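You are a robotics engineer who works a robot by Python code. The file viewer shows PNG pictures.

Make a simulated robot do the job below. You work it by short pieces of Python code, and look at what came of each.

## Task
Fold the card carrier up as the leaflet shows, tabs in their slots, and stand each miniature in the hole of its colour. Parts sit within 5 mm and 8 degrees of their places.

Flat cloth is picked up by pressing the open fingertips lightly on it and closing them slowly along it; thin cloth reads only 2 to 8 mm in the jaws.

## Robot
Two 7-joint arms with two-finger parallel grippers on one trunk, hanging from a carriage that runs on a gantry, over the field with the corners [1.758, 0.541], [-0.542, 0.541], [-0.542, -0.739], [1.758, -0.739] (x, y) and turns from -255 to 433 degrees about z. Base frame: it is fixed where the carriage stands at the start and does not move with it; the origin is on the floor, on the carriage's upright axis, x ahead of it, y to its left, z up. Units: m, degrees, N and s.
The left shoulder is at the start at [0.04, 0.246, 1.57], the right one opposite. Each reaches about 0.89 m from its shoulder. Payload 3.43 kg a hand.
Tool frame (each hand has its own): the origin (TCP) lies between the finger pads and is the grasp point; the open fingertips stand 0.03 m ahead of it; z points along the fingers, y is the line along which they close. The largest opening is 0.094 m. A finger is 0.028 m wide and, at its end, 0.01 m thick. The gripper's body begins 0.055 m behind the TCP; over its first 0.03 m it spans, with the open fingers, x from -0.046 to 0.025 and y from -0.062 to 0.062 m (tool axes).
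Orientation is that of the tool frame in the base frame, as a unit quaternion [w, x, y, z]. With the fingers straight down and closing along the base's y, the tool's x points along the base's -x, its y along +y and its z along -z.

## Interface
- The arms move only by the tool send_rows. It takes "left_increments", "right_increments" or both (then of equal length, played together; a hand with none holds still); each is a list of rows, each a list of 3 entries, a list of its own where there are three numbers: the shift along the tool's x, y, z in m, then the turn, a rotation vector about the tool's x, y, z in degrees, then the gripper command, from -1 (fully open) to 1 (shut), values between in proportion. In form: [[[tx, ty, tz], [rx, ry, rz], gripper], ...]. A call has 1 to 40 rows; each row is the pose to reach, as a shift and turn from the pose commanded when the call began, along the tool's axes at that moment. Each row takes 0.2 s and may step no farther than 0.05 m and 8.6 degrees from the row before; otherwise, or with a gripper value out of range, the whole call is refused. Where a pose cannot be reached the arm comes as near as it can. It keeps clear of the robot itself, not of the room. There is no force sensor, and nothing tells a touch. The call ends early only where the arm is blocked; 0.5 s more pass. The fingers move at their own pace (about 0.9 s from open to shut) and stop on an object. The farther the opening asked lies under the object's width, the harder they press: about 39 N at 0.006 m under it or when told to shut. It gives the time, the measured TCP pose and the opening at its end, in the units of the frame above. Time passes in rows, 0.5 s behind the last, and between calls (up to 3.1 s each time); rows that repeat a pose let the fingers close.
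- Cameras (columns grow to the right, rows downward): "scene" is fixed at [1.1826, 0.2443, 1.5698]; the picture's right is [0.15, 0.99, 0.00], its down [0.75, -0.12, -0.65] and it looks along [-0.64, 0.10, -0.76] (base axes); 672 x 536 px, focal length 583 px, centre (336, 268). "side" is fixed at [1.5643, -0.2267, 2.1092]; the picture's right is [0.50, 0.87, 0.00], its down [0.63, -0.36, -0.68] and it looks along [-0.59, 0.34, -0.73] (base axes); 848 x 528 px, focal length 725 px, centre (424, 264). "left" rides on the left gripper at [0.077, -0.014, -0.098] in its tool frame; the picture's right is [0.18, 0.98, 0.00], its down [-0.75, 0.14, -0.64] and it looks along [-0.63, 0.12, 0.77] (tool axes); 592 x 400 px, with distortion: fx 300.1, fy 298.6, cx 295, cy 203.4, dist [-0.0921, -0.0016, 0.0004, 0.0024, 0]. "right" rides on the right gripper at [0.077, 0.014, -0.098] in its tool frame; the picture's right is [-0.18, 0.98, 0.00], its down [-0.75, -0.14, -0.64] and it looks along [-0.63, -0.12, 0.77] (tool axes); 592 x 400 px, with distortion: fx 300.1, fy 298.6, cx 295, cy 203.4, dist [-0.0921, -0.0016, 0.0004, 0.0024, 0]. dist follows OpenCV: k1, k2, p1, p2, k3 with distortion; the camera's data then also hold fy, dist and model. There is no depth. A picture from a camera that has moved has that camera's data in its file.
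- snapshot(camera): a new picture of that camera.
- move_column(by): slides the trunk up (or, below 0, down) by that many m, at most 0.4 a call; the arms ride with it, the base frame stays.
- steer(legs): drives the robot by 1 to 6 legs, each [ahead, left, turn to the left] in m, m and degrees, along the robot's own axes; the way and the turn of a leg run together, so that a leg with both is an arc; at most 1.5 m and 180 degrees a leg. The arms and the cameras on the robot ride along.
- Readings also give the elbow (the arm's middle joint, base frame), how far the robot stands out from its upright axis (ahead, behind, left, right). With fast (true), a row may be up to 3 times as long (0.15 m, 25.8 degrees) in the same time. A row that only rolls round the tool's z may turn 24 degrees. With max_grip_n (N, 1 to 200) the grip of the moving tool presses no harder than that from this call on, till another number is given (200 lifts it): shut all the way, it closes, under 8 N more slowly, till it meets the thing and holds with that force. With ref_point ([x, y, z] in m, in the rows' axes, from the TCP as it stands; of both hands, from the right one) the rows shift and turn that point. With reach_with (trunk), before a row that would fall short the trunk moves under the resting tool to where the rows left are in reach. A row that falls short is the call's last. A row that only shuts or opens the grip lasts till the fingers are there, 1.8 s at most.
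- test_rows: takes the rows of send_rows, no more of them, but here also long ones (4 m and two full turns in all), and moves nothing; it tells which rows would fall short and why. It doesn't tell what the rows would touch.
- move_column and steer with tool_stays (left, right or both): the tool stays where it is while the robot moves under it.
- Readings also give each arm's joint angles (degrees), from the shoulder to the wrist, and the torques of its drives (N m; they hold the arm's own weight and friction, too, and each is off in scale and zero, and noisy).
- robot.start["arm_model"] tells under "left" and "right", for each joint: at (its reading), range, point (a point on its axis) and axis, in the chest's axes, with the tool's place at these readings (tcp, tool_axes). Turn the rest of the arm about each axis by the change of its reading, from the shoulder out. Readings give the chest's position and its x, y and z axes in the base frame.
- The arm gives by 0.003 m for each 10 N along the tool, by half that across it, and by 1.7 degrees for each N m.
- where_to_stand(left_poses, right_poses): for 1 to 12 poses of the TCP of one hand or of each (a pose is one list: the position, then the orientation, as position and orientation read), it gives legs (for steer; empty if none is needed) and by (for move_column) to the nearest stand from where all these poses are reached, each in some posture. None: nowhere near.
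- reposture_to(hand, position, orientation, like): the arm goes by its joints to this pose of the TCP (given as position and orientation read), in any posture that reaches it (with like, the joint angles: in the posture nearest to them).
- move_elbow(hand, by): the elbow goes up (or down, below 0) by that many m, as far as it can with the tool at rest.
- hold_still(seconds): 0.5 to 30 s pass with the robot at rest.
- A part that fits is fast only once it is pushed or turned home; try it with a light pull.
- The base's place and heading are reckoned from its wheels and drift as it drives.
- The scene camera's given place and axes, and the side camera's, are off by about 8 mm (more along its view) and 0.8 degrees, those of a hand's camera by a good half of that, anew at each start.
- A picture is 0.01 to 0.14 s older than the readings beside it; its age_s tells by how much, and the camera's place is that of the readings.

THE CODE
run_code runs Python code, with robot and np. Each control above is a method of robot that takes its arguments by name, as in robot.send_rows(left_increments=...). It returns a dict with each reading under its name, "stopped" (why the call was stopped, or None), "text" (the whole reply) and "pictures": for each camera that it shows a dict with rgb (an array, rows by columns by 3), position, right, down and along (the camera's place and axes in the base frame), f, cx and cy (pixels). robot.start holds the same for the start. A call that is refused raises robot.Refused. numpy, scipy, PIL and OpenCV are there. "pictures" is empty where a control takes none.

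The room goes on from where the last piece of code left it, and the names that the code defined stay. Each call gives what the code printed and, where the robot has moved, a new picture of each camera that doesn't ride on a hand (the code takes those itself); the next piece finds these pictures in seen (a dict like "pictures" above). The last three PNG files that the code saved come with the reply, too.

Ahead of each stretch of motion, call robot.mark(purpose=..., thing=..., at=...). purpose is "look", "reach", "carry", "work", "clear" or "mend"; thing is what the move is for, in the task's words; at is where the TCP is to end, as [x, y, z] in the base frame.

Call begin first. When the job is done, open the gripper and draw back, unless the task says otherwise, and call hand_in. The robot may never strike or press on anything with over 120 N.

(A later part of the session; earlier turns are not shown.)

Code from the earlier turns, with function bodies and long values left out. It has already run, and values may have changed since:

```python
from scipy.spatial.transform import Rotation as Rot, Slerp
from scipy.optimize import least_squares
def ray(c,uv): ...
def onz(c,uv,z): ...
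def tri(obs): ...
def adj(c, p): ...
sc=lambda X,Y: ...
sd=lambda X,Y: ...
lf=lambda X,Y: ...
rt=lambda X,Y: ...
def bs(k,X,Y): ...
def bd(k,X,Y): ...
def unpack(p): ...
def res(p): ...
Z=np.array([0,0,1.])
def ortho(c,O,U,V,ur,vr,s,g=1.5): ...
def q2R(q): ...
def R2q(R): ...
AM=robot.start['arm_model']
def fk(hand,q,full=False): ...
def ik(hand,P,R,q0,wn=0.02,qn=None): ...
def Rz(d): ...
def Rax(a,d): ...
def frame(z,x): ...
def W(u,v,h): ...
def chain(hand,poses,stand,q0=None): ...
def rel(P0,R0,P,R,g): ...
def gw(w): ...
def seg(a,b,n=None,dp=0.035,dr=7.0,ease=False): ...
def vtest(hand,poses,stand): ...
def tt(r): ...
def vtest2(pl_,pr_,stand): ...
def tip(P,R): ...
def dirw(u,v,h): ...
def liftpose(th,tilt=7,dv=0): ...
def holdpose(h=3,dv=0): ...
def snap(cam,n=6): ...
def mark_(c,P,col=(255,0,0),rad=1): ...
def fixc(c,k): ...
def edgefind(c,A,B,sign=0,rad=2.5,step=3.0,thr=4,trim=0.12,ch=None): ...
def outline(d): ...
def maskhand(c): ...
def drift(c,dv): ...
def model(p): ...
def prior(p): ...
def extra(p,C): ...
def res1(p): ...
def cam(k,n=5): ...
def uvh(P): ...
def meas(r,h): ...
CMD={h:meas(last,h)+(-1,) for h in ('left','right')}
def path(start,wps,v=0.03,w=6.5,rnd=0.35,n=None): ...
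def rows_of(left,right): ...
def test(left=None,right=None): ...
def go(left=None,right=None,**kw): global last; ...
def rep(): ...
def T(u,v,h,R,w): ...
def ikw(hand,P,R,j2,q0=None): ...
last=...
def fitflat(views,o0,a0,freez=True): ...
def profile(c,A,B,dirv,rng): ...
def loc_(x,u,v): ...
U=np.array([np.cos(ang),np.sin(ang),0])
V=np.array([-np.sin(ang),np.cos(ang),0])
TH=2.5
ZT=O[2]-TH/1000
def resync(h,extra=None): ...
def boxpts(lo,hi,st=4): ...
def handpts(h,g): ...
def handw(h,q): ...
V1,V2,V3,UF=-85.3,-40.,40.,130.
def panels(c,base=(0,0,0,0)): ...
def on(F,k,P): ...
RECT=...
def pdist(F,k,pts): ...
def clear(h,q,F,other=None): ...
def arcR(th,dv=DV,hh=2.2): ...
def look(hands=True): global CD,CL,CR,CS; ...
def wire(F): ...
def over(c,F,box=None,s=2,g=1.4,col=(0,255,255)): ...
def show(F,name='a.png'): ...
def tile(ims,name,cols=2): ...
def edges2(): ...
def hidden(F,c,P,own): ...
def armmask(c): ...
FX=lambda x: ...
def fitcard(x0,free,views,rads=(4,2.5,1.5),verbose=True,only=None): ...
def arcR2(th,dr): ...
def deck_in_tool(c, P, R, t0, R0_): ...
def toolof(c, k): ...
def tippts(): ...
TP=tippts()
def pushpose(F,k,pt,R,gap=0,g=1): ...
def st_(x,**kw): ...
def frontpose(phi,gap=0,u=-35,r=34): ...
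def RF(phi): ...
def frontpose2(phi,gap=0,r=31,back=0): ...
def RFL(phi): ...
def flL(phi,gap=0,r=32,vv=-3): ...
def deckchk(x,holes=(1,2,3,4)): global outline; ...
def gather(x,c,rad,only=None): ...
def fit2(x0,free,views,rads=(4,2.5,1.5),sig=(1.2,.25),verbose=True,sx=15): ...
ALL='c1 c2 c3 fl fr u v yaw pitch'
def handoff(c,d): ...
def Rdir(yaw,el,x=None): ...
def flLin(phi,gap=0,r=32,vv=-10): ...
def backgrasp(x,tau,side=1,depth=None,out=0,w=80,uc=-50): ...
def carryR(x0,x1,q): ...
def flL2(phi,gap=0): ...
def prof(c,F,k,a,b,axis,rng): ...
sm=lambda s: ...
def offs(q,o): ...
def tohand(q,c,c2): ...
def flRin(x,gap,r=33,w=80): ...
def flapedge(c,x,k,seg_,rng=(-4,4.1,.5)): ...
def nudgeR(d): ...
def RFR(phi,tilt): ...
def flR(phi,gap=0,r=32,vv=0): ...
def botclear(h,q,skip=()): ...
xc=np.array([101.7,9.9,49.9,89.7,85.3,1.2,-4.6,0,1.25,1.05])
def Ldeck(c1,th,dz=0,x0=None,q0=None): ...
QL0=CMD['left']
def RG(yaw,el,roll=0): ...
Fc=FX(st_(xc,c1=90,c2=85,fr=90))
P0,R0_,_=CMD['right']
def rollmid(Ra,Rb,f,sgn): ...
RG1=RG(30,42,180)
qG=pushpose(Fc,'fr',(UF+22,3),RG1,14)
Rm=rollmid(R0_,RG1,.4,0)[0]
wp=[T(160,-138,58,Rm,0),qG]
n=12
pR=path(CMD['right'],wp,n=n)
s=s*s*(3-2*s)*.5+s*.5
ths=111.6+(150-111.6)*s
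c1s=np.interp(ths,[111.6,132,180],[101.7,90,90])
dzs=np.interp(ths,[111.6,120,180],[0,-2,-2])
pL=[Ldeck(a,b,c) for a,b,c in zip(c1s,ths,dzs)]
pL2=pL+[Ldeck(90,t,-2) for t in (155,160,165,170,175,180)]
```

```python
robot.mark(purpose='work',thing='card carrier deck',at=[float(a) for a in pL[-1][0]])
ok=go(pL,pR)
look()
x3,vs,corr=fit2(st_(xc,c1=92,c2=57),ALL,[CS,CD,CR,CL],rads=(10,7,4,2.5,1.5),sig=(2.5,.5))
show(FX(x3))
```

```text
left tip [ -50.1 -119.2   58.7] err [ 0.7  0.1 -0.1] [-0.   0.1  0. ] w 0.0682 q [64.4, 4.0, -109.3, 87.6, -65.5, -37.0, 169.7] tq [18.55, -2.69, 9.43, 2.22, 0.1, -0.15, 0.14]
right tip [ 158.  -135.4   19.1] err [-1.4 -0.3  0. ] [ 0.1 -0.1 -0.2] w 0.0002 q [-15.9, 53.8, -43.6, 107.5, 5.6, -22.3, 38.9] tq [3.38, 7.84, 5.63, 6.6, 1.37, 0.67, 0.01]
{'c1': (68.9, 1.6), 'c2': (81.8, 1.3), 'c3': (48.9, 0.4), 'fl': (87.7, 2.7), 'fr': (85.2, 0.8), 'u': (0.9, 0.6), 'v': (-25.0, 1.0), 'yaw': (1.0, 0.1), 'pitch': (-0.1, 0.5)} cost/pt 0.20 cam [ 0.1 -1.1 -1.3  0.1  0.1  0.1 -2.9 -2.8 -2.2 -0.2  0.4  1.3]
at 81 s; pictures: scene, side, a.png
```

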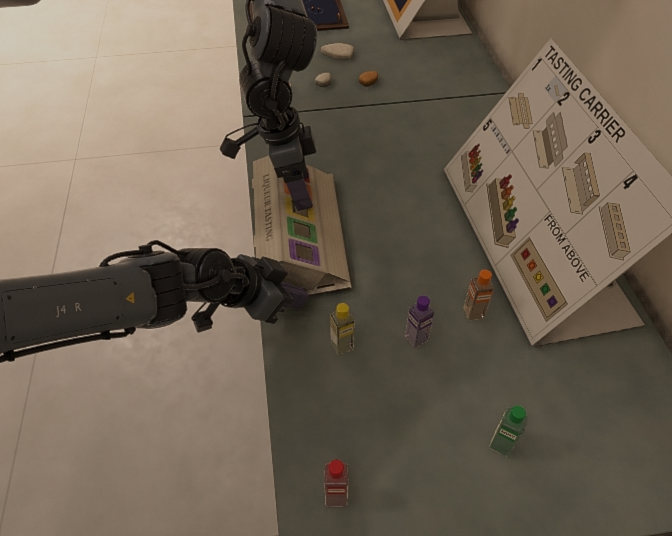

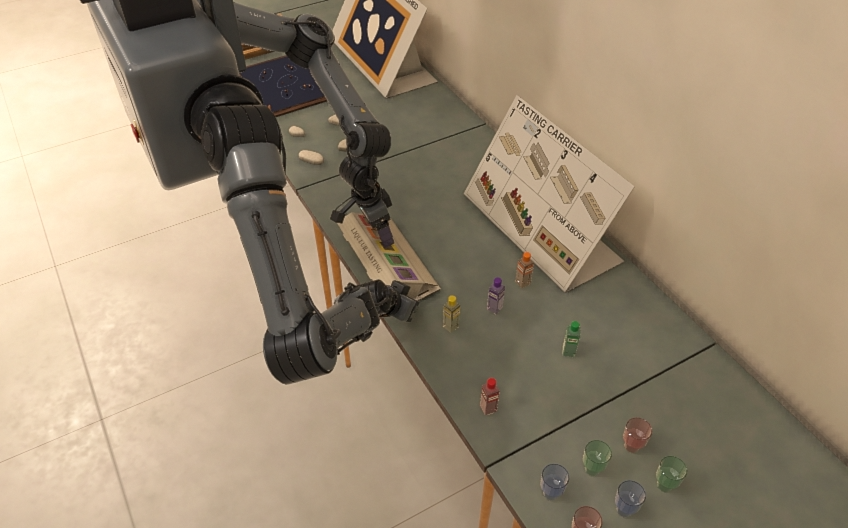

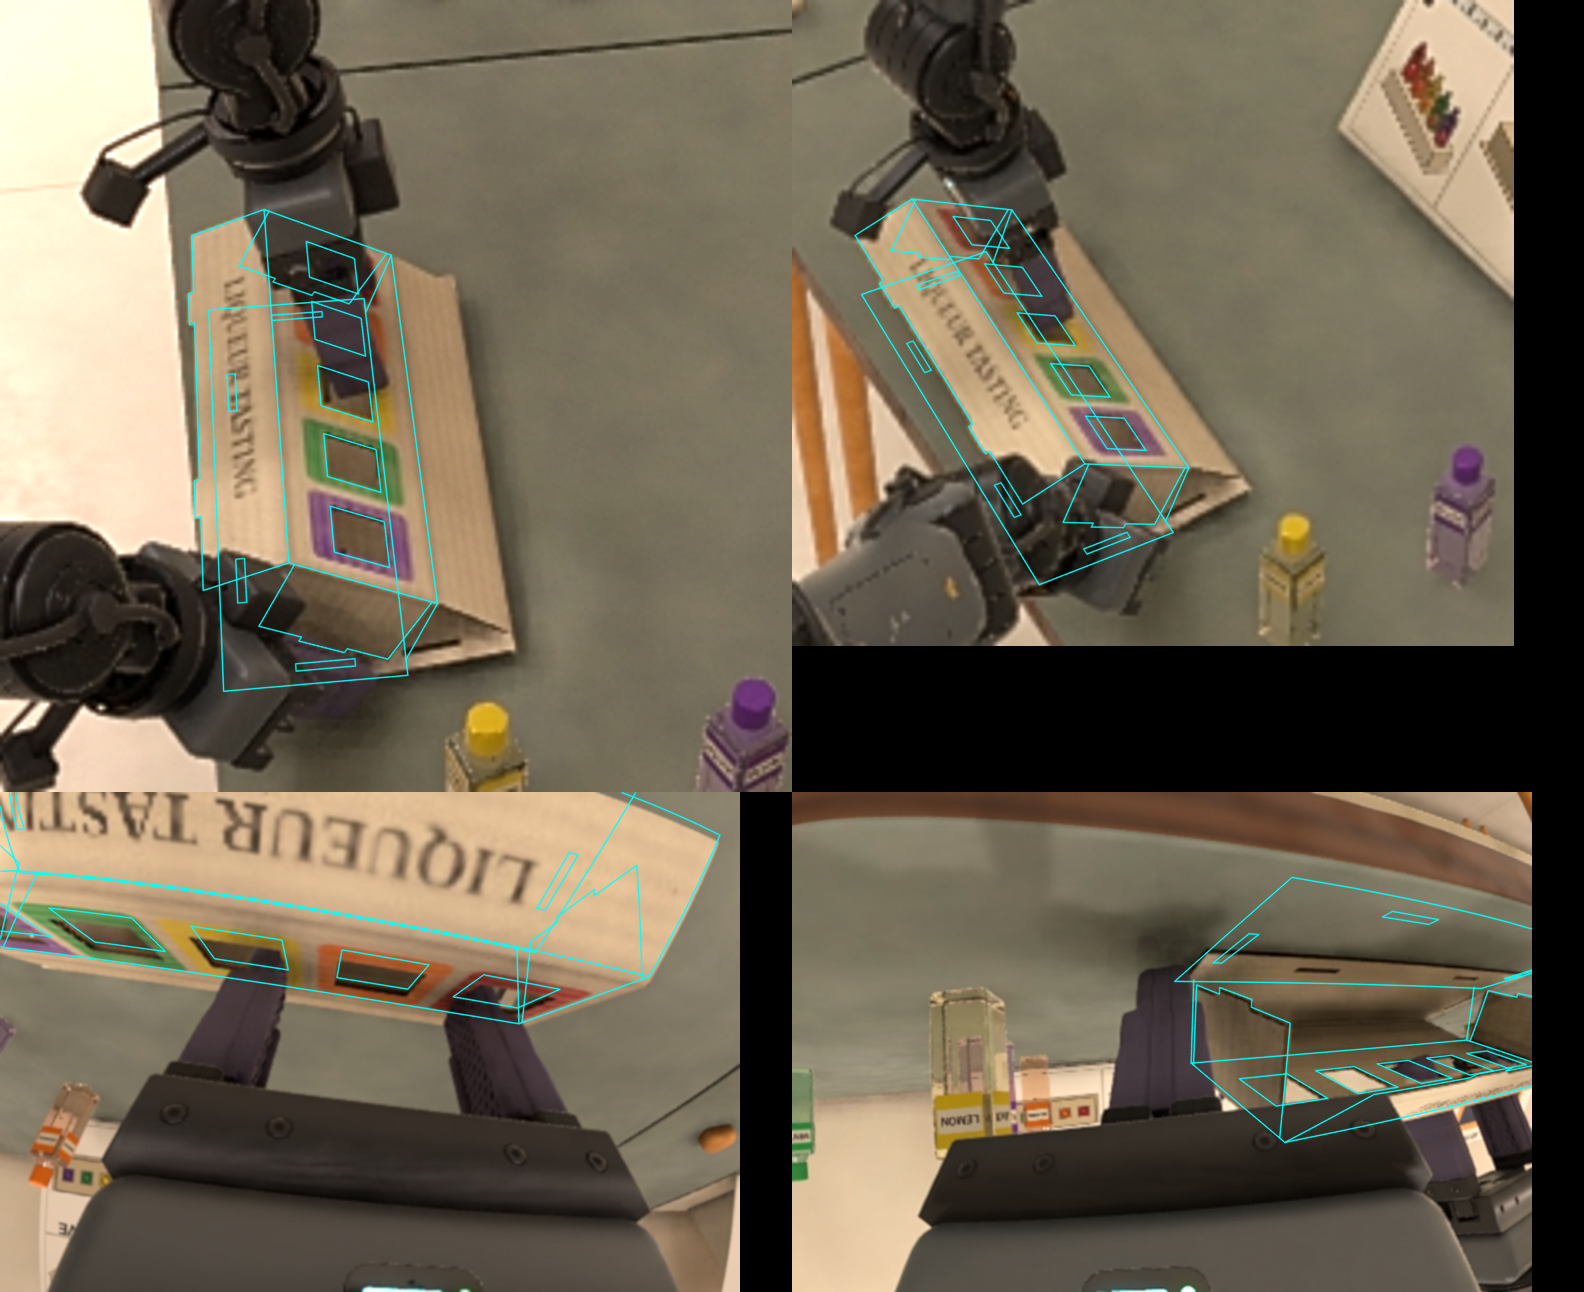

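```python
def xfromdeck(Fd,c1,c2,x0):
    """state with the given deck pose; base follows from c1,c2"""
    def r(y):
        x=np.r_[c1,c2,x0[2:5],y]; R,t=FX(x)['deck']; pts=np.array([[-.1,0,0],[.1,0,0],[0,.05,0]])
        return ((pts@R.T+t)-(pts@Fd[0].T+Fd[1])).ravel()*1000
    return np.r_[c1,c2,x0[2:5],least_squares(r,x0[5:]).x]
Fd=FX(st_(xc,c1=90,c2=60,h=-2))['deck']
for c1,c2 in [(120,15),(125,15),(130,15),(120,20),(125,20),(130,20)]: print(xfromdeck(Fd,c1,c2,xc).round(1))
ALL2=ALL+' h'
x3,vs,corr=fit2(xfromdeck(Fd,128,15,xc),ALL2,[CS,CD,CR,CL],rads=(10,7,4,2.5,1.5),sig=(2.5,.5))
show(FX(x3))
```

```text
[120.   15.   49.9  89.7  85.3   0.4  30.7 -11.8   1.2  16. ]
[125.   15.   49.9  89.7  85.3   0.5  28.9  -4.    1.2  11. ]
[130.   15.   49.9  89.7  85.3   0.5  27.7   3.9   1.2   6. ]
[120.   20.   49.9  89.7  85.3   0.5  26.   -6.8   1.2  11. ]
[125.   20.   49.9  89.7  85.3   0.6  24.8   1.1   1.3   6.1]
[130.   20.   49.9  89.7  85.3   0.6  24.3   9.1   1.2   1.1]
{'c1': (132.7, 0.4), 'c2': (9.4, 0.7), 'c3': (49.8, 0.3), 'fl': (85.3, 2.2), 'fr': (85.4, 0.6), 'u': (0.8, 0.6), 'v': (27.6, 0.4), 'yaw': (1.1, 0.1), 'pitch': (8.5, 0.4), 'h': (0.7, 0.7)} cost/pt 0.10 cam [-1.2 -0.4 -1.7  0.   0.3  0.1  0.3 -2.1 -1.6 -0.1 -0.2 -0. ]
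at 81 s; pictures: a.png
```

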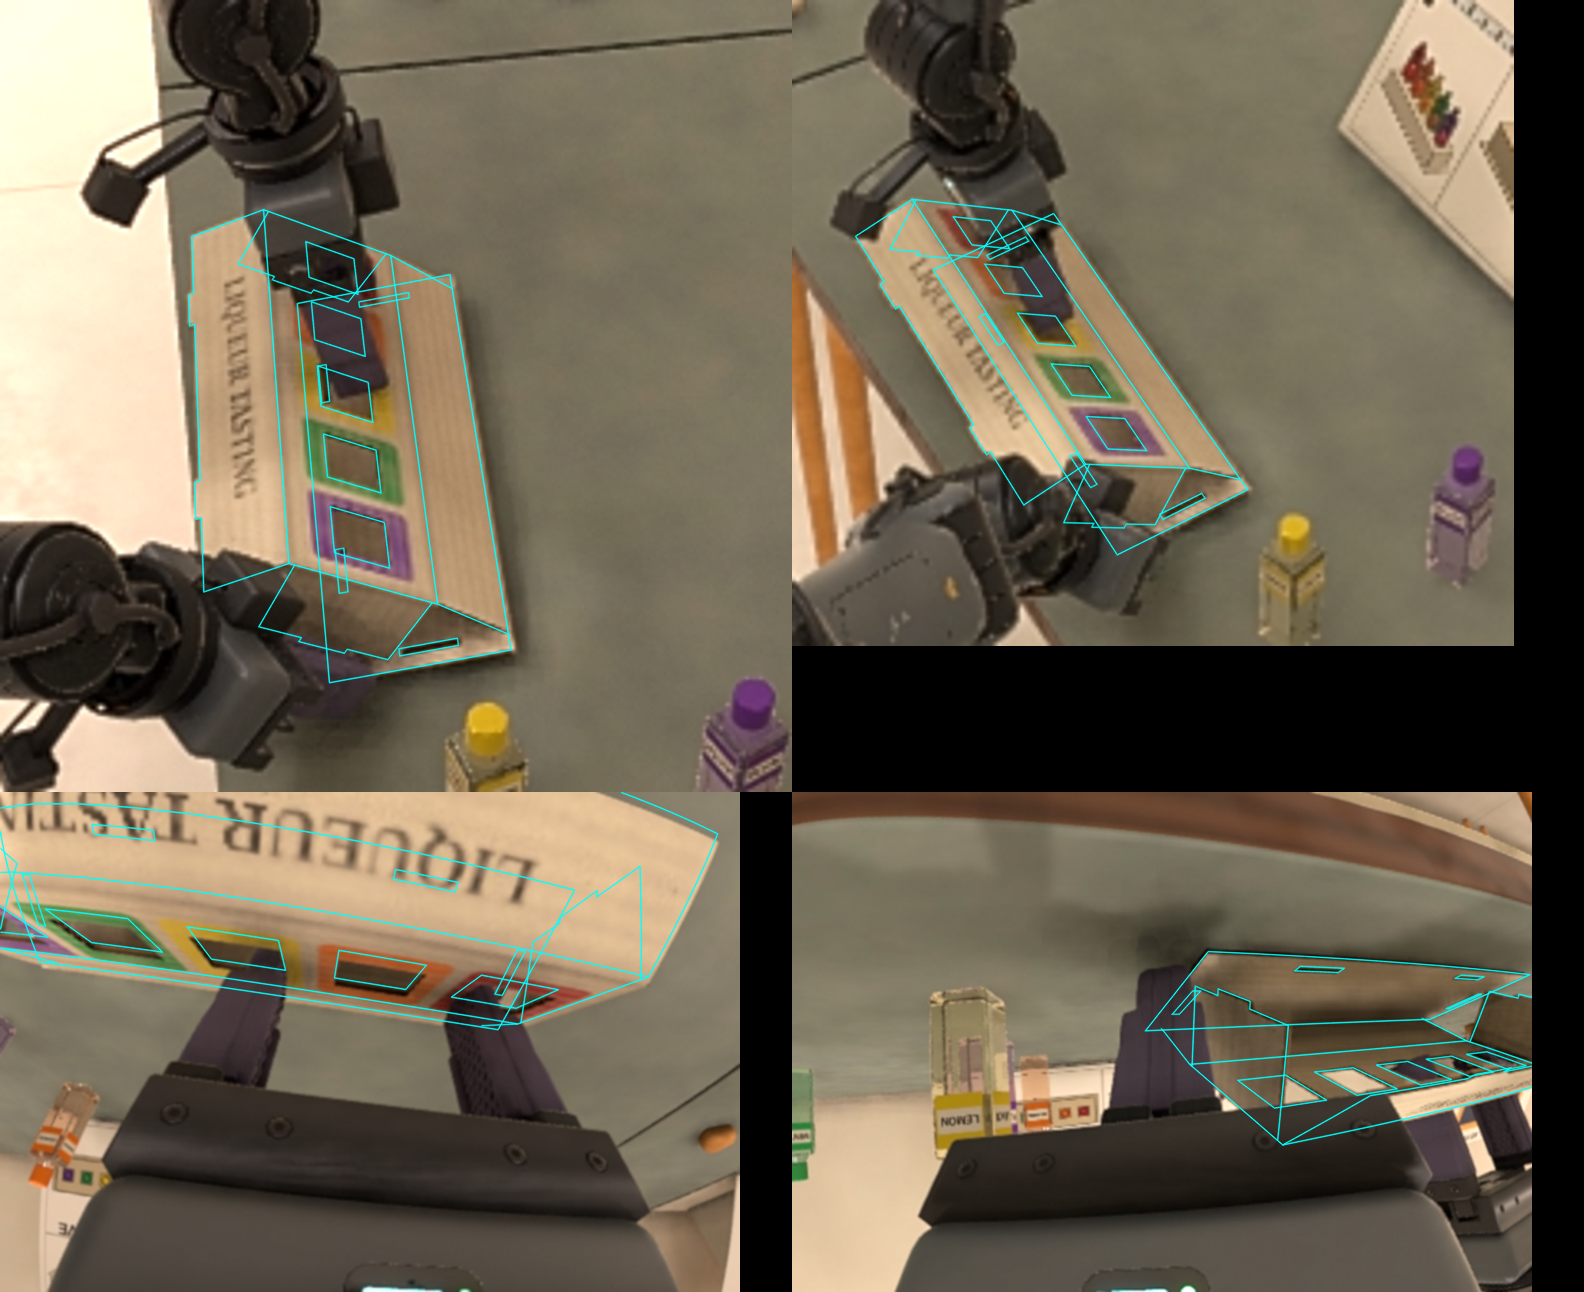

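```python
def toppose(F,k,pt,R,gap=0,g=1):
    Rk,t=F[k]; n=-Rk[:,2]; c=on(F,k,[(pt[0],pt[1],TH/2+gap)])[0]
    w=TP@R.T; d=w@n; wt=np.exp((d-d.max())/0.002); ref=(w*wt[:,None]).sum(0)/wt.sum(); ref=ref+n*(d.max()-ref@n)
    return (c-ref,R,g)
print(RECT['base'])
xa=st_(x3,fl=89.7,fr=85.3)
xflat=st_(xa,pitch=0,h=0)
RG2=RG(38,46,180)
qP=toppose(FX(st_(xa,pitch=3,h=0)),'base',(131,-167.5),RG2,0)
print(uvh(qP[0]+qP[1][:,2]*.03), uvh(tohand(qP,CR,vs[2])[0])-uvh(qP[0]), clear('right',qP,FX(xa),('left',CMD['left'])),botclear('right',qP))
def stt(f,c1e=79,c2e=87.5):
    return st_(xa,c1=xa[0]+(c1e-xa[0])*f,c2=xa[1]+(c2e-xa[1])*f,pitch=xa[9]*max(0,1-f*2.2),h=0)
def Lof(x,dz=0):
    P,R,g=carryR(xc,x,QL0); return (P+Z*dz/1000,R,g)
print(uvh(Lof(xa)[0])-uvh(CMD['left'][0]), np.degrees(Rot.from_matrix(CMD['left'][1].T@Lof(xa)[1]).as_rotvec()))
for f in np.linspace(0,1,6):
    x=stt(f); q=Lof(x); print(x[[0,1,9]].round(1),uvh(q[0]+q[1][:,2]*.03),clear('right',qP,FX(x),('left',q)))
```

```text
(-141, 141, -177, -85.3)
[ 126.1 -130.6   13.4] [-1.1  1.6  0.1] {'base': (-1.2, 70.9), 'deck': (14.9, 17.5), 'front': (8.1, 2.6), 'fr': (-1.2, 17.6), 'table': 3.4, 'hand': 123.7} {}
[ 0.3 -2.7 -2. ] [0.03213935 0.56217938 0.13168741]
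[132.7   9.4   8.5] [ -50.4 -122.2   56.1] {'base': (-1.2, 71.5), 'deck': (14.3, 17.8), 'front': (7.8, 3.1), 'fr': (-1.2, 18.0), 'table': 3.4, 'hand': 122.0}
[121.9  25.    4.7] [ -50.5 -113.6   57.5] {'base': (-0.4, 71.5), 'deck': (19.2, 23.6), 'front': (6.6, 7.6), 'fr': (-1.2, 23.7), 'table': 3.4, 'hand': 124.3}
[111.2  40.6   1. ] [ -50.7 -103.6   56.6] {'base': (0.6, 71.6), 'deck': (23.2, 31.4), 'front': (4.0, 14.5), 'fr': (-1.2, 31.5), 'table': 3.4, 'hand': 126.8}
[100.5  56.2   0. ] [-50.9 -95.5  55.7] {'base': (0.9, 71.6), 'deck': (24.1, 37.7), 'front': (0.3, 20.8), 'fr': (-1.2, 38.6), 'table': 3.4, 'hand': 126.7}
[89.7 71.9  0. ] [-51.  -87.8  54. ] {'base': (0.9, 71.6), 'deck': (23.4, 44.1), 'front': (-1.0, 30.1), 'fr': (-1.2, 45.7), 'table': 3.4, 'hand': 125.7}
[79.  87.5  0. ] [-51.2 -79.9  50.6] {'base': (0.9, 71.6), 'deck': (21.7, 51.0), 'front': (-1.2, 42.3), 'fr': (-1.2, 52.8), 'table': 3.4, 'hand': 124.7}
at 81 s; pictures: none, as the robot has not moved
```

```python
res=[]
Fs=[FX(stt(f)) for f in (0,.3,.6,1)]
for yaw in (30,45,60,70):
  for el in (45,55,65):
    for roll in (120,150,180,210,240):
      for pu in (133,137):
        R=RG(yaw,el,roll); q=toppose(FX(st_(xa,pitch=3,h=0)),'base',(pu,-170),R,0)
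        f_,b_=handw('right',q); al=np.vstack([f_,b_])
        d=min(min(pdist(F,k,al[::2]) for k in ('fr','front','deck')) for F in Fs)
        m=b_[:,1]>0.212; tb=(b_[m,2].min()-ZT)*1000 if m.any() else 99
        res.append((round(d,1),yaw,el,roll,pu,round(tb),round((f_[:,2].min()-ZT)*1000,1),botclear('right',q)))
for r in sorted(res,key=lambda r:-r[0])[:45]: print(r)
```

```text
(-1.2, 30, 45, 120, 133, 45, 1.5, {})
(-1.2, 30, 45, 120, 137, 45, 1.5, {})
(-1.2, 30, 45, 150, 133, 50, 1.9, {})
(-1.2, 30, 45, 150, 137, 51, 1.9, {})
(-1.2, 30, 45, 180, 133, 56, 3.2, {})
(-1.2, 30, 45, 180, 137, 56, 3.2, {})
(-1.2, 30, 45, 210, 133, 40, 1.9, {})
(-1.2, 30, 45, 210, 137, 40, 1.9, {})
(-1.2, 30, 45, 240, 133, 35, 1.5, {})
(-1.2, 30, 45, 240, 137, 35, 1.5, {})
(-1.2, 30, 55, 120, 133, 37, 1.4, {})
(-1.2, 30, 55, 120, 137, 37, 1.4, {})
(-1.2, 30, 55, 150, 133, 41, 1.7, {})
(-1.2, 30, 55, 150, 137, 41, 1.7, {})
(-1.2, 30, 55, 180, 133, 43, 3.1, {})
(-1.2, 30, 55, 180, 137, 43, 3.1, {})
(-1.2, 30, 55, 210, 133, 25, 1.7, {})
(-1.2, 30, 55, 210, 137, 25, 1.7, {})
(-1.2, 30, 55, 240, 133, 21, 1.4, {})
(-1.2, 30, 55, 240, 137, 21, 1.4, {})
(-1.2, 30, 65, 120, 133, 26, 1.5, {})
(-1.2, 30, 65, 120, 137, 26, 1.5, {})
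(-1.2, 30, 65, 150, 133, 29, 1.6, {})
(-1.2, 30, 65, 150, 137, 29, 1.6, {})
(-1.2, 30, 65, 180, 133, 29, 2.9, {})
(-1.2, 30, 65, 180, 137, 29, 2.9, {})
(-1.2, 30, 65, 210, 133, 9, 1.6, {})
(-1.2, 30, 65, 210, 137, 9, 1.6, {})
(-1.2, 30, 65, 240, 133, 5, 1.5, {})
(-1.2, 30, 65, 240, 137, 5, 1.5, {})
(-1.2, 45, 45, 120, 133, 38, 1.5, {})
(-1.2, 45, 45, 120, 137, 38, 1.5, {})
(-1.2, 45, 45, 150, 133, 32, 1.9, {'yellow': 42})
(-1.2, 45, 45, 150, 137, 33, 1.9, {'yellow': 40})
(-1.2, 45, 45, 180, 133, 56, 3.3, {'yellow': 46})
(-1.2, 45, 45, 180, 137, 56, 3.3, {'yellow': 43})
(-1.2, 45, 45, 210, 133, 40, 1.9, {'yellow': 42})
(-1.2, 45, 45, 210, 137, 40, 1.9, {'yellow': 40})
(-1.2, 45, 45, 240, 133, 31, 1.5, {'yellow': 44})
(-1.2, 45, 45, 240, 137, 31, 1.5, {'yellow': 42})
(-1.2, 45, 55, 120, 133, 18, 1.4, {})
(-1.2, 45, 55, 120, 137, 18, 1.4, {})
(-1.2, 45, 55, 150, 133, 9, 1.7, {'yellow': 45})
(-1.2, 45, 55, 150, 137, 9, 1.7, {'yellow': 43})
(-1.2, 45, 55, 180, 133, 43, 3.1, {'yellow': 47})
at 81 s; pictures: none, as the robot has not moved
```

```python
res=[]
for c1e in (66,70,74):
 Fs=[FX(stt(f,c1e,88)) for f in (0,.3,.6,.8,1)]
 for yaw in (0,10,20):
  for el in (50,56,62):
      for pu in (90,100):
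        R=RG(yaw,el,180); q=toppose(FX(st_(xa,pitch=3,h=0)),'base',(pu,-171),R,0)
        f_,b_=handw('right',q); al=np.vstack([f_,b_])
        d=[min(pdist(F,k,al[::2]) for F in Fs) for k in ('fr','front','deck')]
        m=b_[:,1]>0.212; tb=(b_[m,2].min()-ZT)*1000 if m.any() else 99
        res.append((c1e,yaw,el,pu,d,round(tb)))
for r in res: 
    if min(r[4])>2: print(r)
```

```text
at 81 s; pictures: none, as the robot has not moved
```

```python
for r in res[:18]: print(r)
for f in (0,1):
    F=FX(stt(f,70,88)); print([ (k,uvh(on(F,k,[p])[0]).round(0)) for k,p in [('base',(100,-177,0)),('base',(100,-85,0)),('deck',(100,-40,0)),('deck',(100,40,0)),('front',(100,84,0)),('fr',(174,-38,0)),('fr',(174,38,0))]])
q=toppose(FX(st_(xa,pitch=3,h=0)),'base',(90,-171),RG(10,56,180),0); print(uvh(q[0]),uvh(q[0]+q[1][:,2]*.03))
```

```text
(66, 0, 50, 90, [23.7, -1.2, 17.8], 49)
(66, 0, 50, 100, [15.9, -1.2, 17.8], 49)
(66, 0, 56, 90, [26.1, -1.2, 24.4], 44)
(66, 0, 56, 100, [16.1, -1.2, 24.4], 44)
(66, 0, 62, 90, [26.3, -1.2, 29.7], 39)
(66, 0, 62, 100, [16.3, -1.2, 29.7], 39)
(66, 10, 50, 90, [17.6, -1.2, 14.9], 49)
(66, 10, 50, 100, [11.1, -1.2, 16.2], 49)
(66, 10, 56, 90, [20.9, -1.2, 22.2], 41)
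(66, 10, 56, 100, [11.2, -1.2, 23.1], 41)
(66, 10, 62, 90, [21.0, -1.2, 28.6], 36)
(66, 10, 62, 100, [11.1, -1.2, 28.6], 40)
(66, 20, 50, 90, [12.8, -1.2, 9.8], 49)
(66, 20, 50, 100, [3.4, -1.2, 12.5], 49)
(66, 20, 56, 90, [12.8, -1.2, 16.3], 41)
(66, 20, 56, 100, [3.3, -1.2, 19.4], 41)
(66, 20, 62, 90, [12.9, -1.2, 24.5], 33)
(66, 20, 62, 100, [3.4, -1.2, 27.3], 33)
[('base', array([ 102., -148.,    1.])), ('base', array([100., -56.,  15.])), ('deck', array([101., -92.,  43.])), ('deck', array([ 102., -162.,   83.])), ('front', array([ 103., -203.,   67.])), ('fr', array([ 135., -115.,    6.])), ('fr', array([ 136., -181.,   43.]))]
[('base', array([ 102., -148.,    1.])), ('base', array([100., -56.,   1.])), ('deck', array([100., -40.,  44.])), ('deck', array([ 101., -114.,   74.])), ('front', array([ 102., -153.,   53.])), ('fr', array([134., -58.,   4.])), ('fr', array([ 135., -128.,   32.]))]
[  94.5 -158.6   31.3] [  90.1 -134.2   14.5]
at 81 s; pictures: none, as the robot has not moved
```

```python
def stt(f,c1e=83,c2e=88.5):
    c1=xa[0]+(c1e-xa[0])*f; th=xa[0]+xa[1]+(c1e+c2e-xa[0]-xa[1])*(0.45*f+0.55*f*f)
    return st_(xa,c1=c1,c2=th-c1,pitch=xa[9]*max(0,1-f/.9),h=0)
Rb=Rz(xa[8])@frame(dirw(-.12,-np.sin(np.radians(12)),-np.cos(np.radians(12))),-V)
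xe=stt(1); qB=pushpose(FX(xe),'back',(75,V1+10.5),Rb,0)
print(uvh(qB[0]+qB[1][:,2]*.03),[clear('right',qB,FX(stt(f)),('left',Lof(stt(f)))) for f in (0,.3,.6,.8,1)],botclear('right',qB))
for j2 in (20,40,60,75): print(ikw('right',qB[0],qB[1],j2))
Rs=CMD['right'][1]
wp=[T(158,-100,52,rollmid(Rs,Rb,.35,0)[0],0),T(125,-50,52,rollmid(Rs,Rb,.75,0)[0],0),(qB[0]+dirw(4,7,12)/1000,Rb,1),qB]
pR=path(CMD['right'],wp,v=.03,w=7); print(len(pR))
for i in range(len(pR)): print(i,uvh(pR[i][0]+pR[i][1][:,2]*.03).round(0),clear('right',pR[i],FX(xa),('left',CMD['left'])),botclear('right',pR[i]))
fs=np.linspace(0,1,13)[1:]; fs=.5*fs+.5*fs*fs*(3-2*fs)
d0=CMD['left'][0]-Lof(stt(0))[0]
pL=[(Lof(stt(f))[0]+d0*max(0,1-2*f),)+Lof(stt(f))[1:] for f in fs]
print(test([CMD['left']]*len(pR)+pL,pR+[qB]*len(pL)))
```

```text
[ 74.7 -40.7   6.6] [{'base': (3.3, 71.9), 'back': (3.2, 62.2), 'table': 2.5, 'hand': 60.2}, {'base': (2.2, 76.0), 'back': (1.3, 51.7), 'table': 2.5, 'hand': 60.3}, {'base': (2.4, 80.3), 'back': (1.4, 43.6), 'deck': (20.7, 43.2), 'table': 2.5, 'hand': 60.1}, {'base': (4.6, 83.2), 'back': (1.0, 41.8), 'deck': (11.4, 41.0), 'table': 2.5, 'hand': 59.6}, {'base': (6.0, 84.7), 'back': (-0.5, 40.7), 'deck': (2.7, 39.7), 'table': 2.5, 'hand': 59.2}] {}
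(array([ 12.,  -7.,  -5.,  72.,  26., -96., -17.]), 0.5, array([ 133., -343.,  289.]), array([ 79., -70., 231.]), array([100.,   5., 220.]))
(array([ 56.,  24., -91.,  61., -67.,  -7., 126.]), 0.5, array([ 276., -166.,  431.]), array([117.,  26., 294.]), array([100.,   4., 220.]))
(array([ 56.,  24., -91.,  62., -67.,  -7., 126.]), 1.2, array([ 278., -166.,  431.]), array([118.,  25., 294.]), array([101.,   4., 221.]))
(array([ 56.,  24., -91.,  62., -67.,  -7., 126.]), 1.7, array([ 279., -166.,  431.]), array([118.,  25., 294.]), array([102.,   3., 221.]))
11
0 [ 159. -131.   22.] {'base': (16.3, 91.6), 'deck': (24.2, 30.7), 'front': (27.6, 18.5), 'fr': (10.3, 33.3), 'table': 13.2, 'hand': 135.5} {'yellow': 39}
1 [ 159. -121.   32.] {'base': (22.9, 97.3), 'deck': (15.7, 31.1), 'front': (30.2, 24.6), 'fr': (11.5, 33.8), 'table': 23.2, 'hand': 128.0} {'yellow': 26}
2 [ 158. -110.   42.] {'back': (18.7, 93.9), 'deck': (13.9, 35.5), 'fr': (12.5, 38.1), 'table': 34.2, 'hand': 124.9} {'yellow': 22}
3 [155. -98.  49.] {'back': (15.4, 92.6), 'deck': (13.7, 40.3), 'fr': (12.9, 42.7), 'table': 42.0, 'hand': 119.9} {'yellow': 20}
4 [148. -84.  52.] {'back': (11.5, 89.2), 'deck': (10.3, 51.5), 'fr': (9.5, 53.0), 'table': 45.8, 'hand': 111.1} {'yellow': 20}
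5 [139. -71.  52.] {'back': (7.4, 85.5), 'deck': (7.4, 66.6), 'fr': (9.2, 67.7), 'table': 47.1, 'hand': 104.1} {'yellow': 22}
6 [128. -58.  50.] {'back': (15.3, 85.1), 'deck': (18.9, 78.6), 'fr': (22.8, 79.7), 'table': 47.1, 'hand': 95.7} {'yellow': 30}
7 [113. -47.  43.] {'base': (24.5, 102.4), 'back': (16.8, 82.9), 'table': 40.6, 'hand': 84.9} {'yellow': 45}
8 [ 95. -40.  29.] {'base': (13.0, 91.3), 'back': (11.6, 77.4), 'table': 25.7, 'hand': 79.4} {}
9 [ 78. -37.  14.] {'base': (6.9, 79.5), 'back': (6.1, 70.2), 'table': 10.1, 'hand': 63.9} {}
10 [ 75. -41.   7.] {'base': (3.5, 71.2), 'back': (3.4, 61.6), 'table': 2.5, 'hand': 60.6} {}
every row is in reach
at 81 s; pictures: scene, side
```

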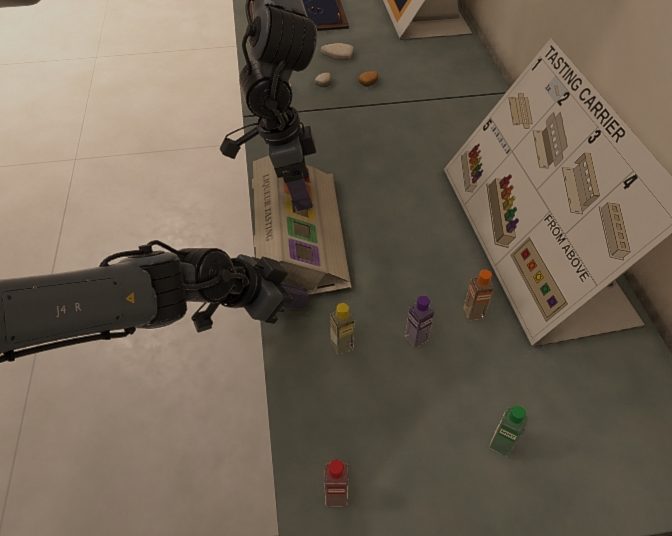

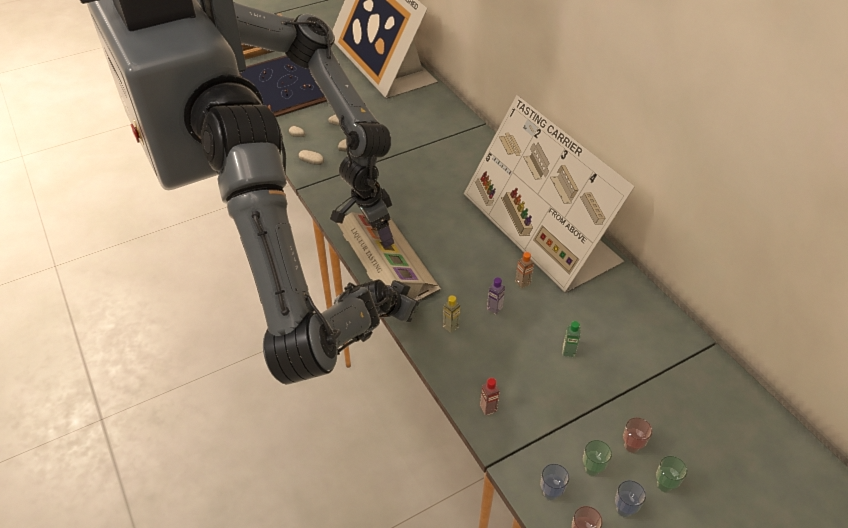

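```python
wp=[T(160,-100,57,rollmid(Rs,Rb,.35,0)[0],0),T(128,-47,58,rollmid(Rs,Rb,.75,0)[0],0),(qB[0]+dirw(4,9,14)/1000,Rb,1),(qB[0]+Z*.001,Rb,1)]
pR=path(CMD['right'],wp,n=12)
fs=np.linspace(0,1,12)[1:]; fs=(.5*fs+.5*fs*fs*(3-2*fs))*.88
pL=[(Lof(stt(f))[0]+d0*max(0,1-2*f),)+Lof(stt(f))[1:] for f in fs]
robot.mark(purpose='reach',thing='card carrier back wall',at=[float(a) for a in pR[-1][0]])
ok=go(None,pR)
if ok:
    robot.mark(purpose='work',thing='card carrier deck',at=[float(a) for a in pL[-1][0]])
    ok=go(pL,None)
look()
print(stt(.88).round(1))
x4,vs,corr=fit2(stt(.85),ALL,[CS,CD,CR,CL],rads=(7,4,2.5,1.5),sig=(2.5,.5))
show(FX(x4))
```

```text
left tip [ -49.9 -118.8   59.3] err [0.9 0.5 0.5] [-0.   0.1  0. ] w 0.0682 q [64.3, 3.9, -109.4, 87.2, -65.1, -37.0, 169.3] tq [18.28, -2.77, 9.16, 2.27, -0.1, -0.2, 0.1]
right tip [ 73.  -41.8   8.3] err [-1.6 -1.1  0.7] [-0.  0. -0.] w 0.0002 q [44.5, 21.2, -64.2, 56.3, -77.3, -25.3, 114.4] tq [20.61, 0.73, 7.7, 4.01, -0.63, 0.5, -0.15]
left tip [-50.3 -88.2  54.2] err [ 0.7 -0.3  2.4] [-0.2  0.2 -0.6] w 0.0682 q [52.4, 9.6, -100.4, 88.7, -55.0, -62.6, 150.4] tq [17.12, -1.94, 8.75, 2.76, 0.91, -0.43, 0.47]
right tip [ 74.1 -39.8   8. ] err [-0.4  0.7  0.4] [ 0.3  0.2 -0.1] w 0.0002 q [44.5, 21.5, -64.0, 56.8, -77.4, -25.4, 114.5] tq [17.85, 0.73, 6.48, 4.07, -1.31, 0.67, -0.01]
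[89.  77.3 49.8 89.7 85.3  0.8 27.6  0.   1.1  0.2]
{'c1': (100.4, 0.7), 'c2': (64.9, 0.8), 'c3': (50.2, 0.4), 'fl': (89.7, 15.0), 'fr': (69.2, 1.2), 'u': (0.2, 0.4), 'v': (32.4, 0.5), 'yaw': (-0.1, 0.1), 'pitch': (0.5, 0.4)} cost/pt 0.13 cam [-1.5 -0.4 -0.3  0.   0.5  0.2 -0.5 -2.6 -2.3  0.1 -0.2 -0.1]
at 87 s; pictures: scene, side, a.png
```

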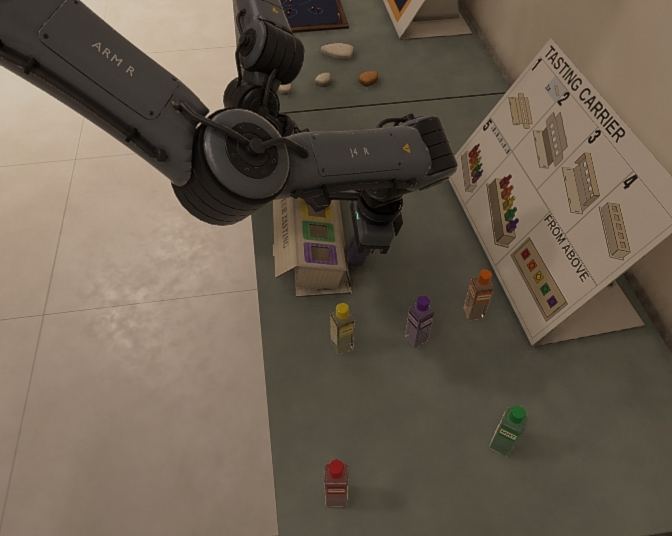

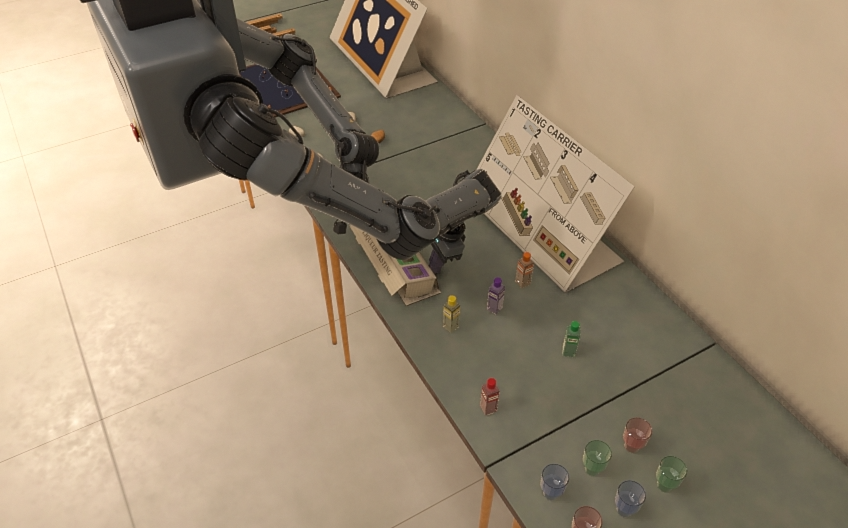

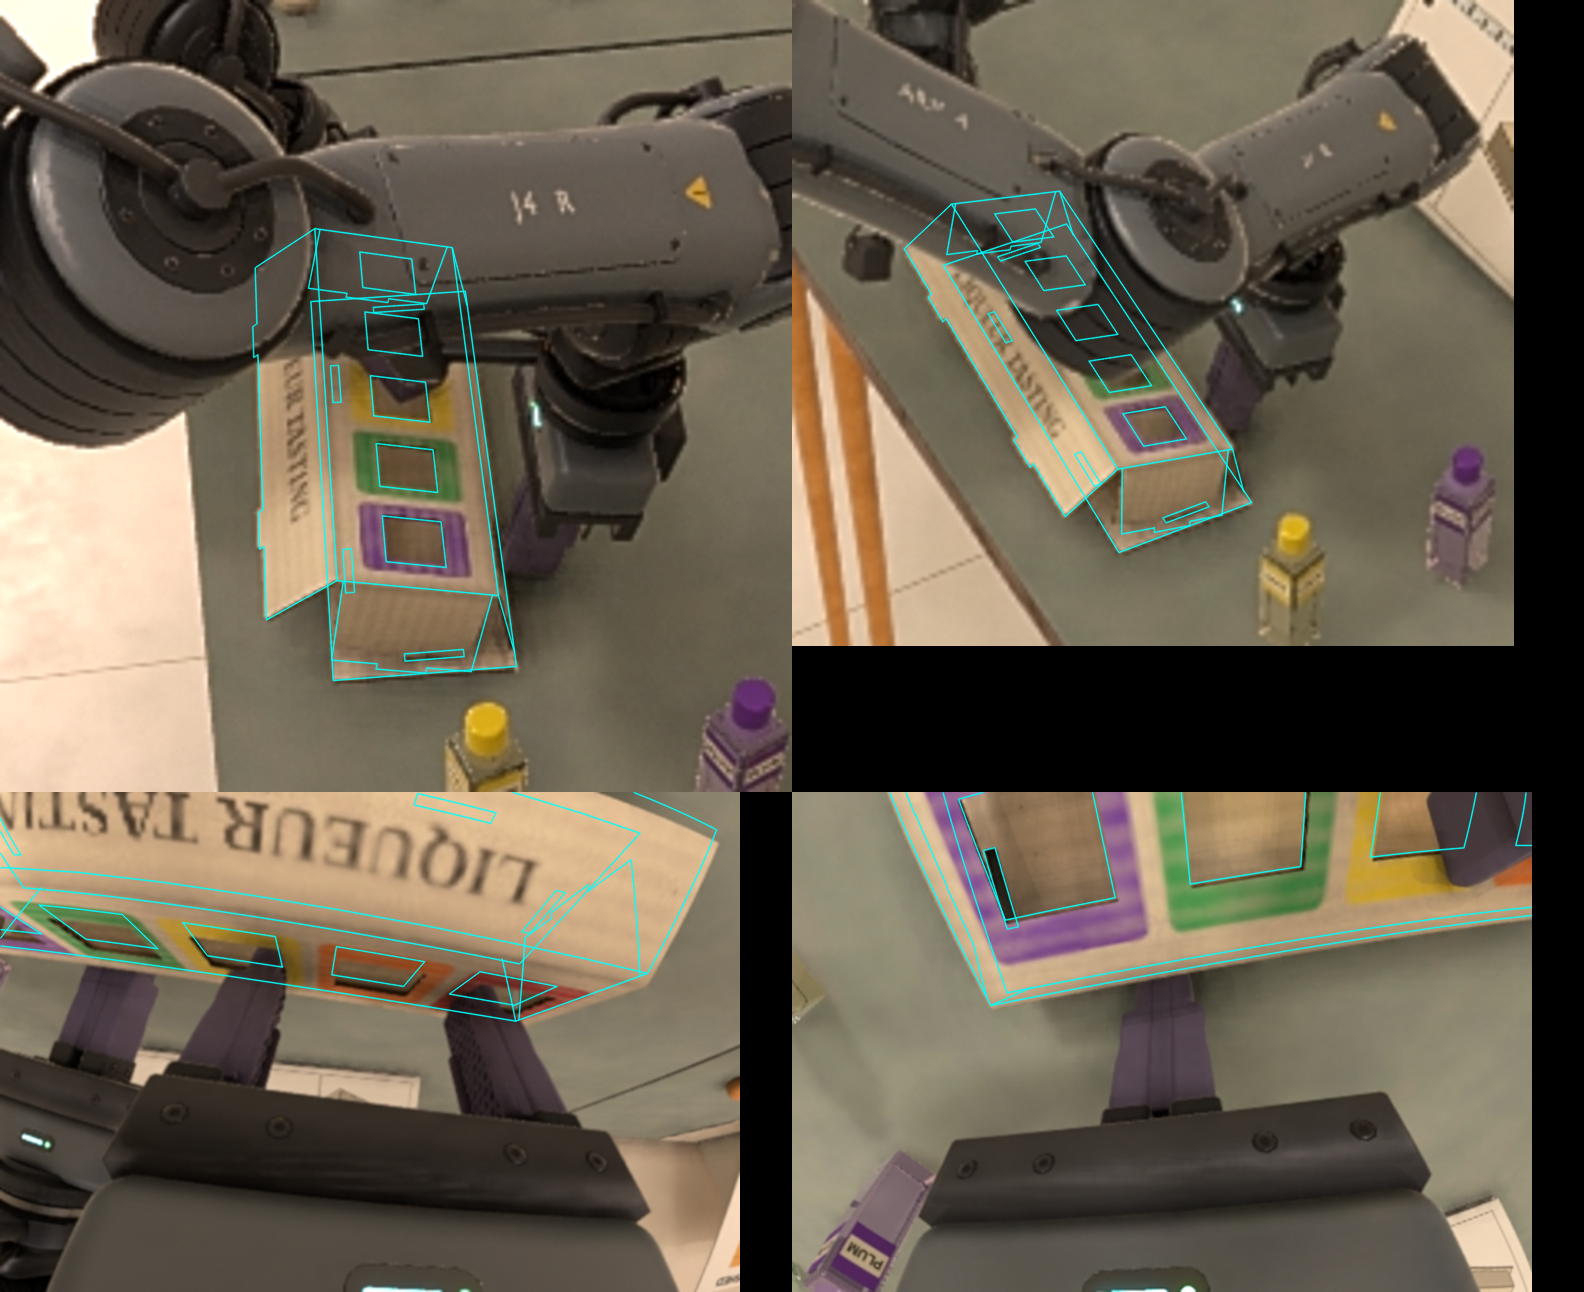

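```python
x4b,vs,corr=fit2(st_(x4,fr=85.3),'c1 c2 c3 u v yaw pitch',[CS,CD,CR,CL],rads=(2.5,1.5),sig=(2.5,.5))
F=FX(x4b)
bs=(280,245,360,305); bd=(385,265,450,312)
tile([over(CS,None,bs,10,1.7),over(CS,F,bs,10,1.7),over(CD,None,bd,12,1.3),over(CD,F,bd,12,1.3)],'a.png')
tile([over(vs[2],None,(60,0,280,180),3.6,1.3),over(vs[2],F,(60,0,280,180),3.6,1.3)],'b.png')
```

```text
{'c1': (100.8, 0.9), 'c2': (64.4, 1.0), 'c3': (50.6, 0.5), 'u': (0.2, 0.4), 'v': (32.2, 0.7), 'yaw': (-0.0, 0.1), 'pitch': (0.1, 0.4)} cost/pt 0.11 cam [-1.4 -0.4 -0.   0.1  0.5  0.1 -1.5 -0.6  2.5 -0.4  0.4  0.5]
at 87 s; pictures: a.png, b.png
```

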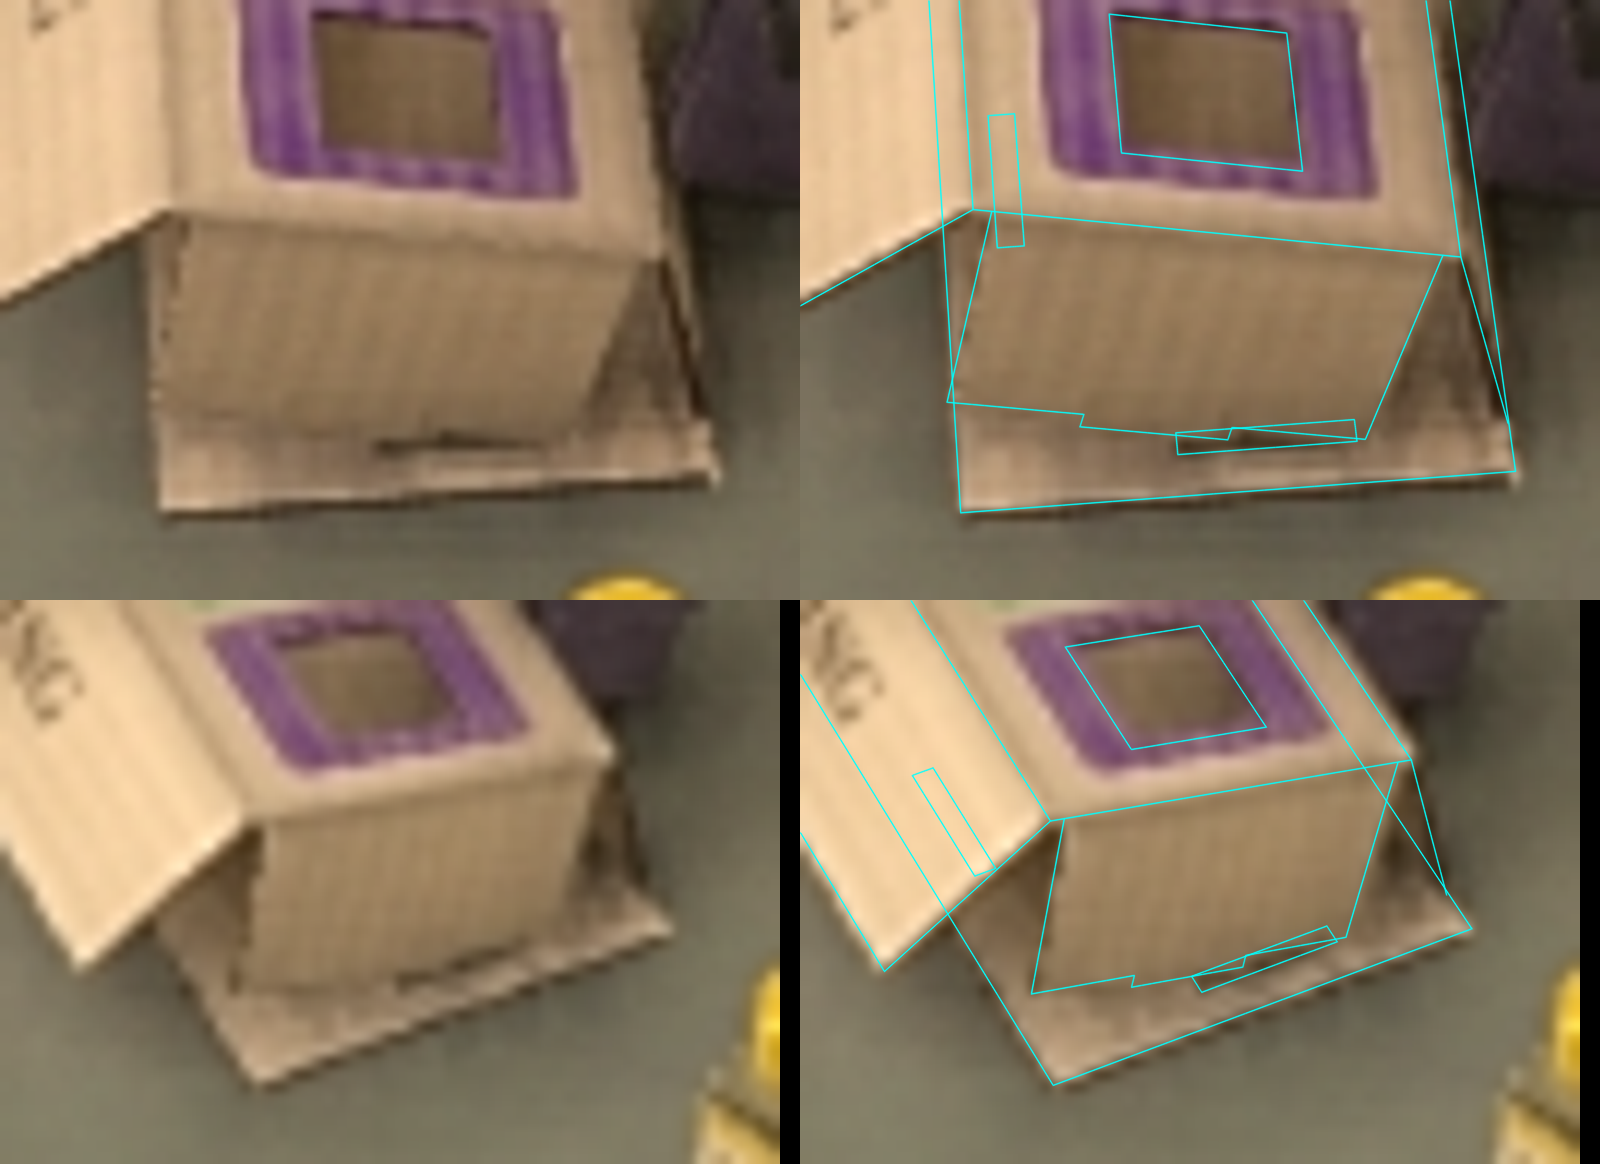

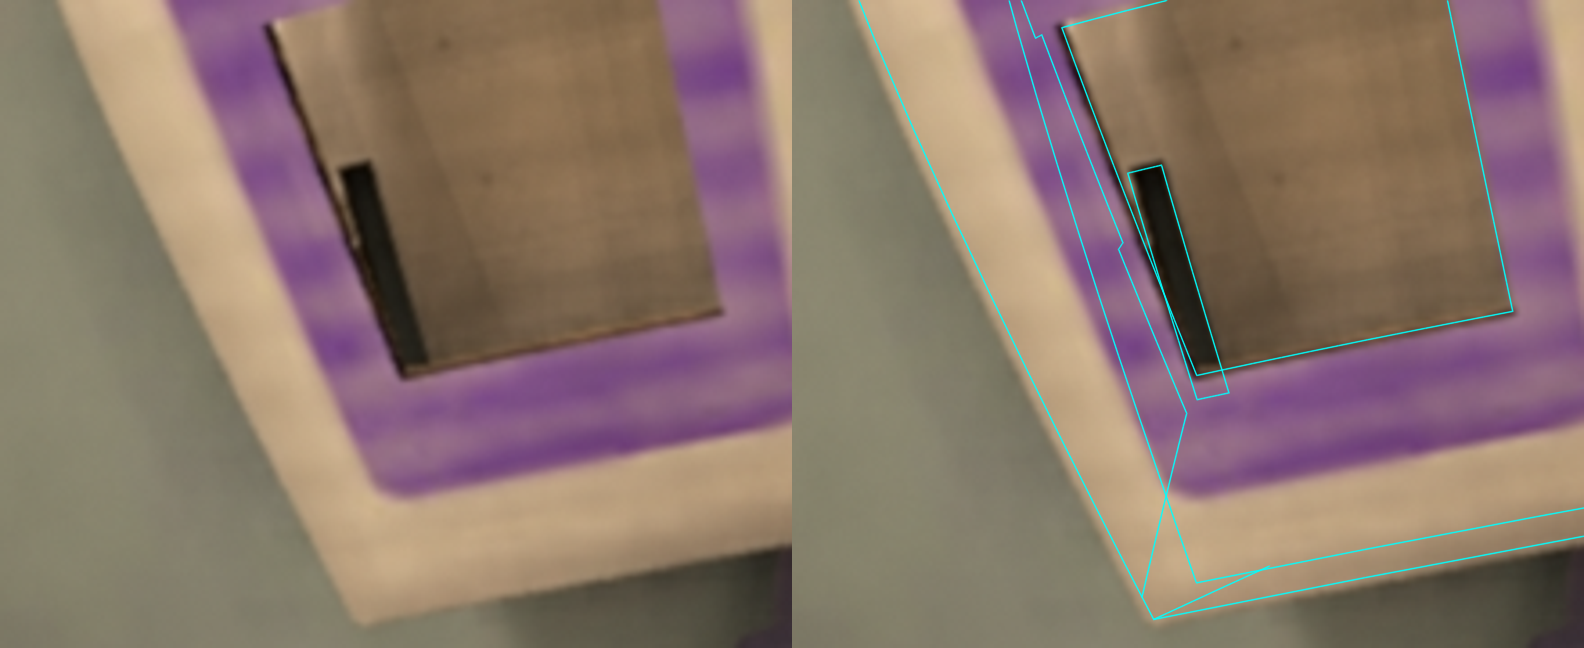

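```python
qR=CMD['right']; n=5
pL=[]; pR=[]
for i in range(1,n+1):
    s=i/n; q=Lof(stt(.88+.12*s),dz=1.5*min(1,2*s)); pL.append(q); pR.append((qR[0]-V*.0075*s,qR[1],1))
robot.mark(purpose='work',thing='card carrier back wall',at=[float(a) for a in pR[-1][0]])
ok=go(pL,pR)
look()
x5,vs,corr=fit2(st_(x4b,c1=86,c2=86,v=25),'c1 c2 c3 u v yaw pitch',[CS,CD,CR,CL],rads=(7,4,2.5,1.5),sig=(2.5,.5))
F=FX(x5); show(F)
tile([over(CS,None,bs,10,1.7),over(CS,F,bs,10,1.7),over(CD,None,bd,12,1.3),over(CD,F,bd,12,1.3)],'b.png')
```

```text
left tip [-49.5 -82.3  52.1] err [1.5 0.9 2.1] [ 0.2  0.2 -0.6] w 0.0682 q [52.7, 9.9, -104.7, 89.7, -45.4, -67.3, 145.8] tq [16.92, -1.2, 8.65, 2.35, 0.6, -0.58, 0.44]
right tip [ 73.3 -46.2   7.7] err [-1.2  1.8  0.1] [ 0.3  0.2 -0.3] w 0.0002 q [43.6, 22.3, -63.8, 59.0, -77.5, -25.9, 115.7] tq [17.43, 2.18, 6.7, 4.49, -1.83, 0.73, -0.01]
{'c1': (80.9, 1.3), 'c2': (90.5, 1.2), 'c3': (48.5, 0.5), 'u': (2.1, 0.3), 'v': (23.6, 0.9), 'yaw': (-0.2, 0.1), 'pitch': (0.9, 0.4)} cost/pt 0.10 cam [-2.8  1.   0.4  0.3  0.4  0.3 -1.2  2.2  1.8  0.3  0.2  0.1]
at 88 s; pictures: scene, side, a.png, b.png
```

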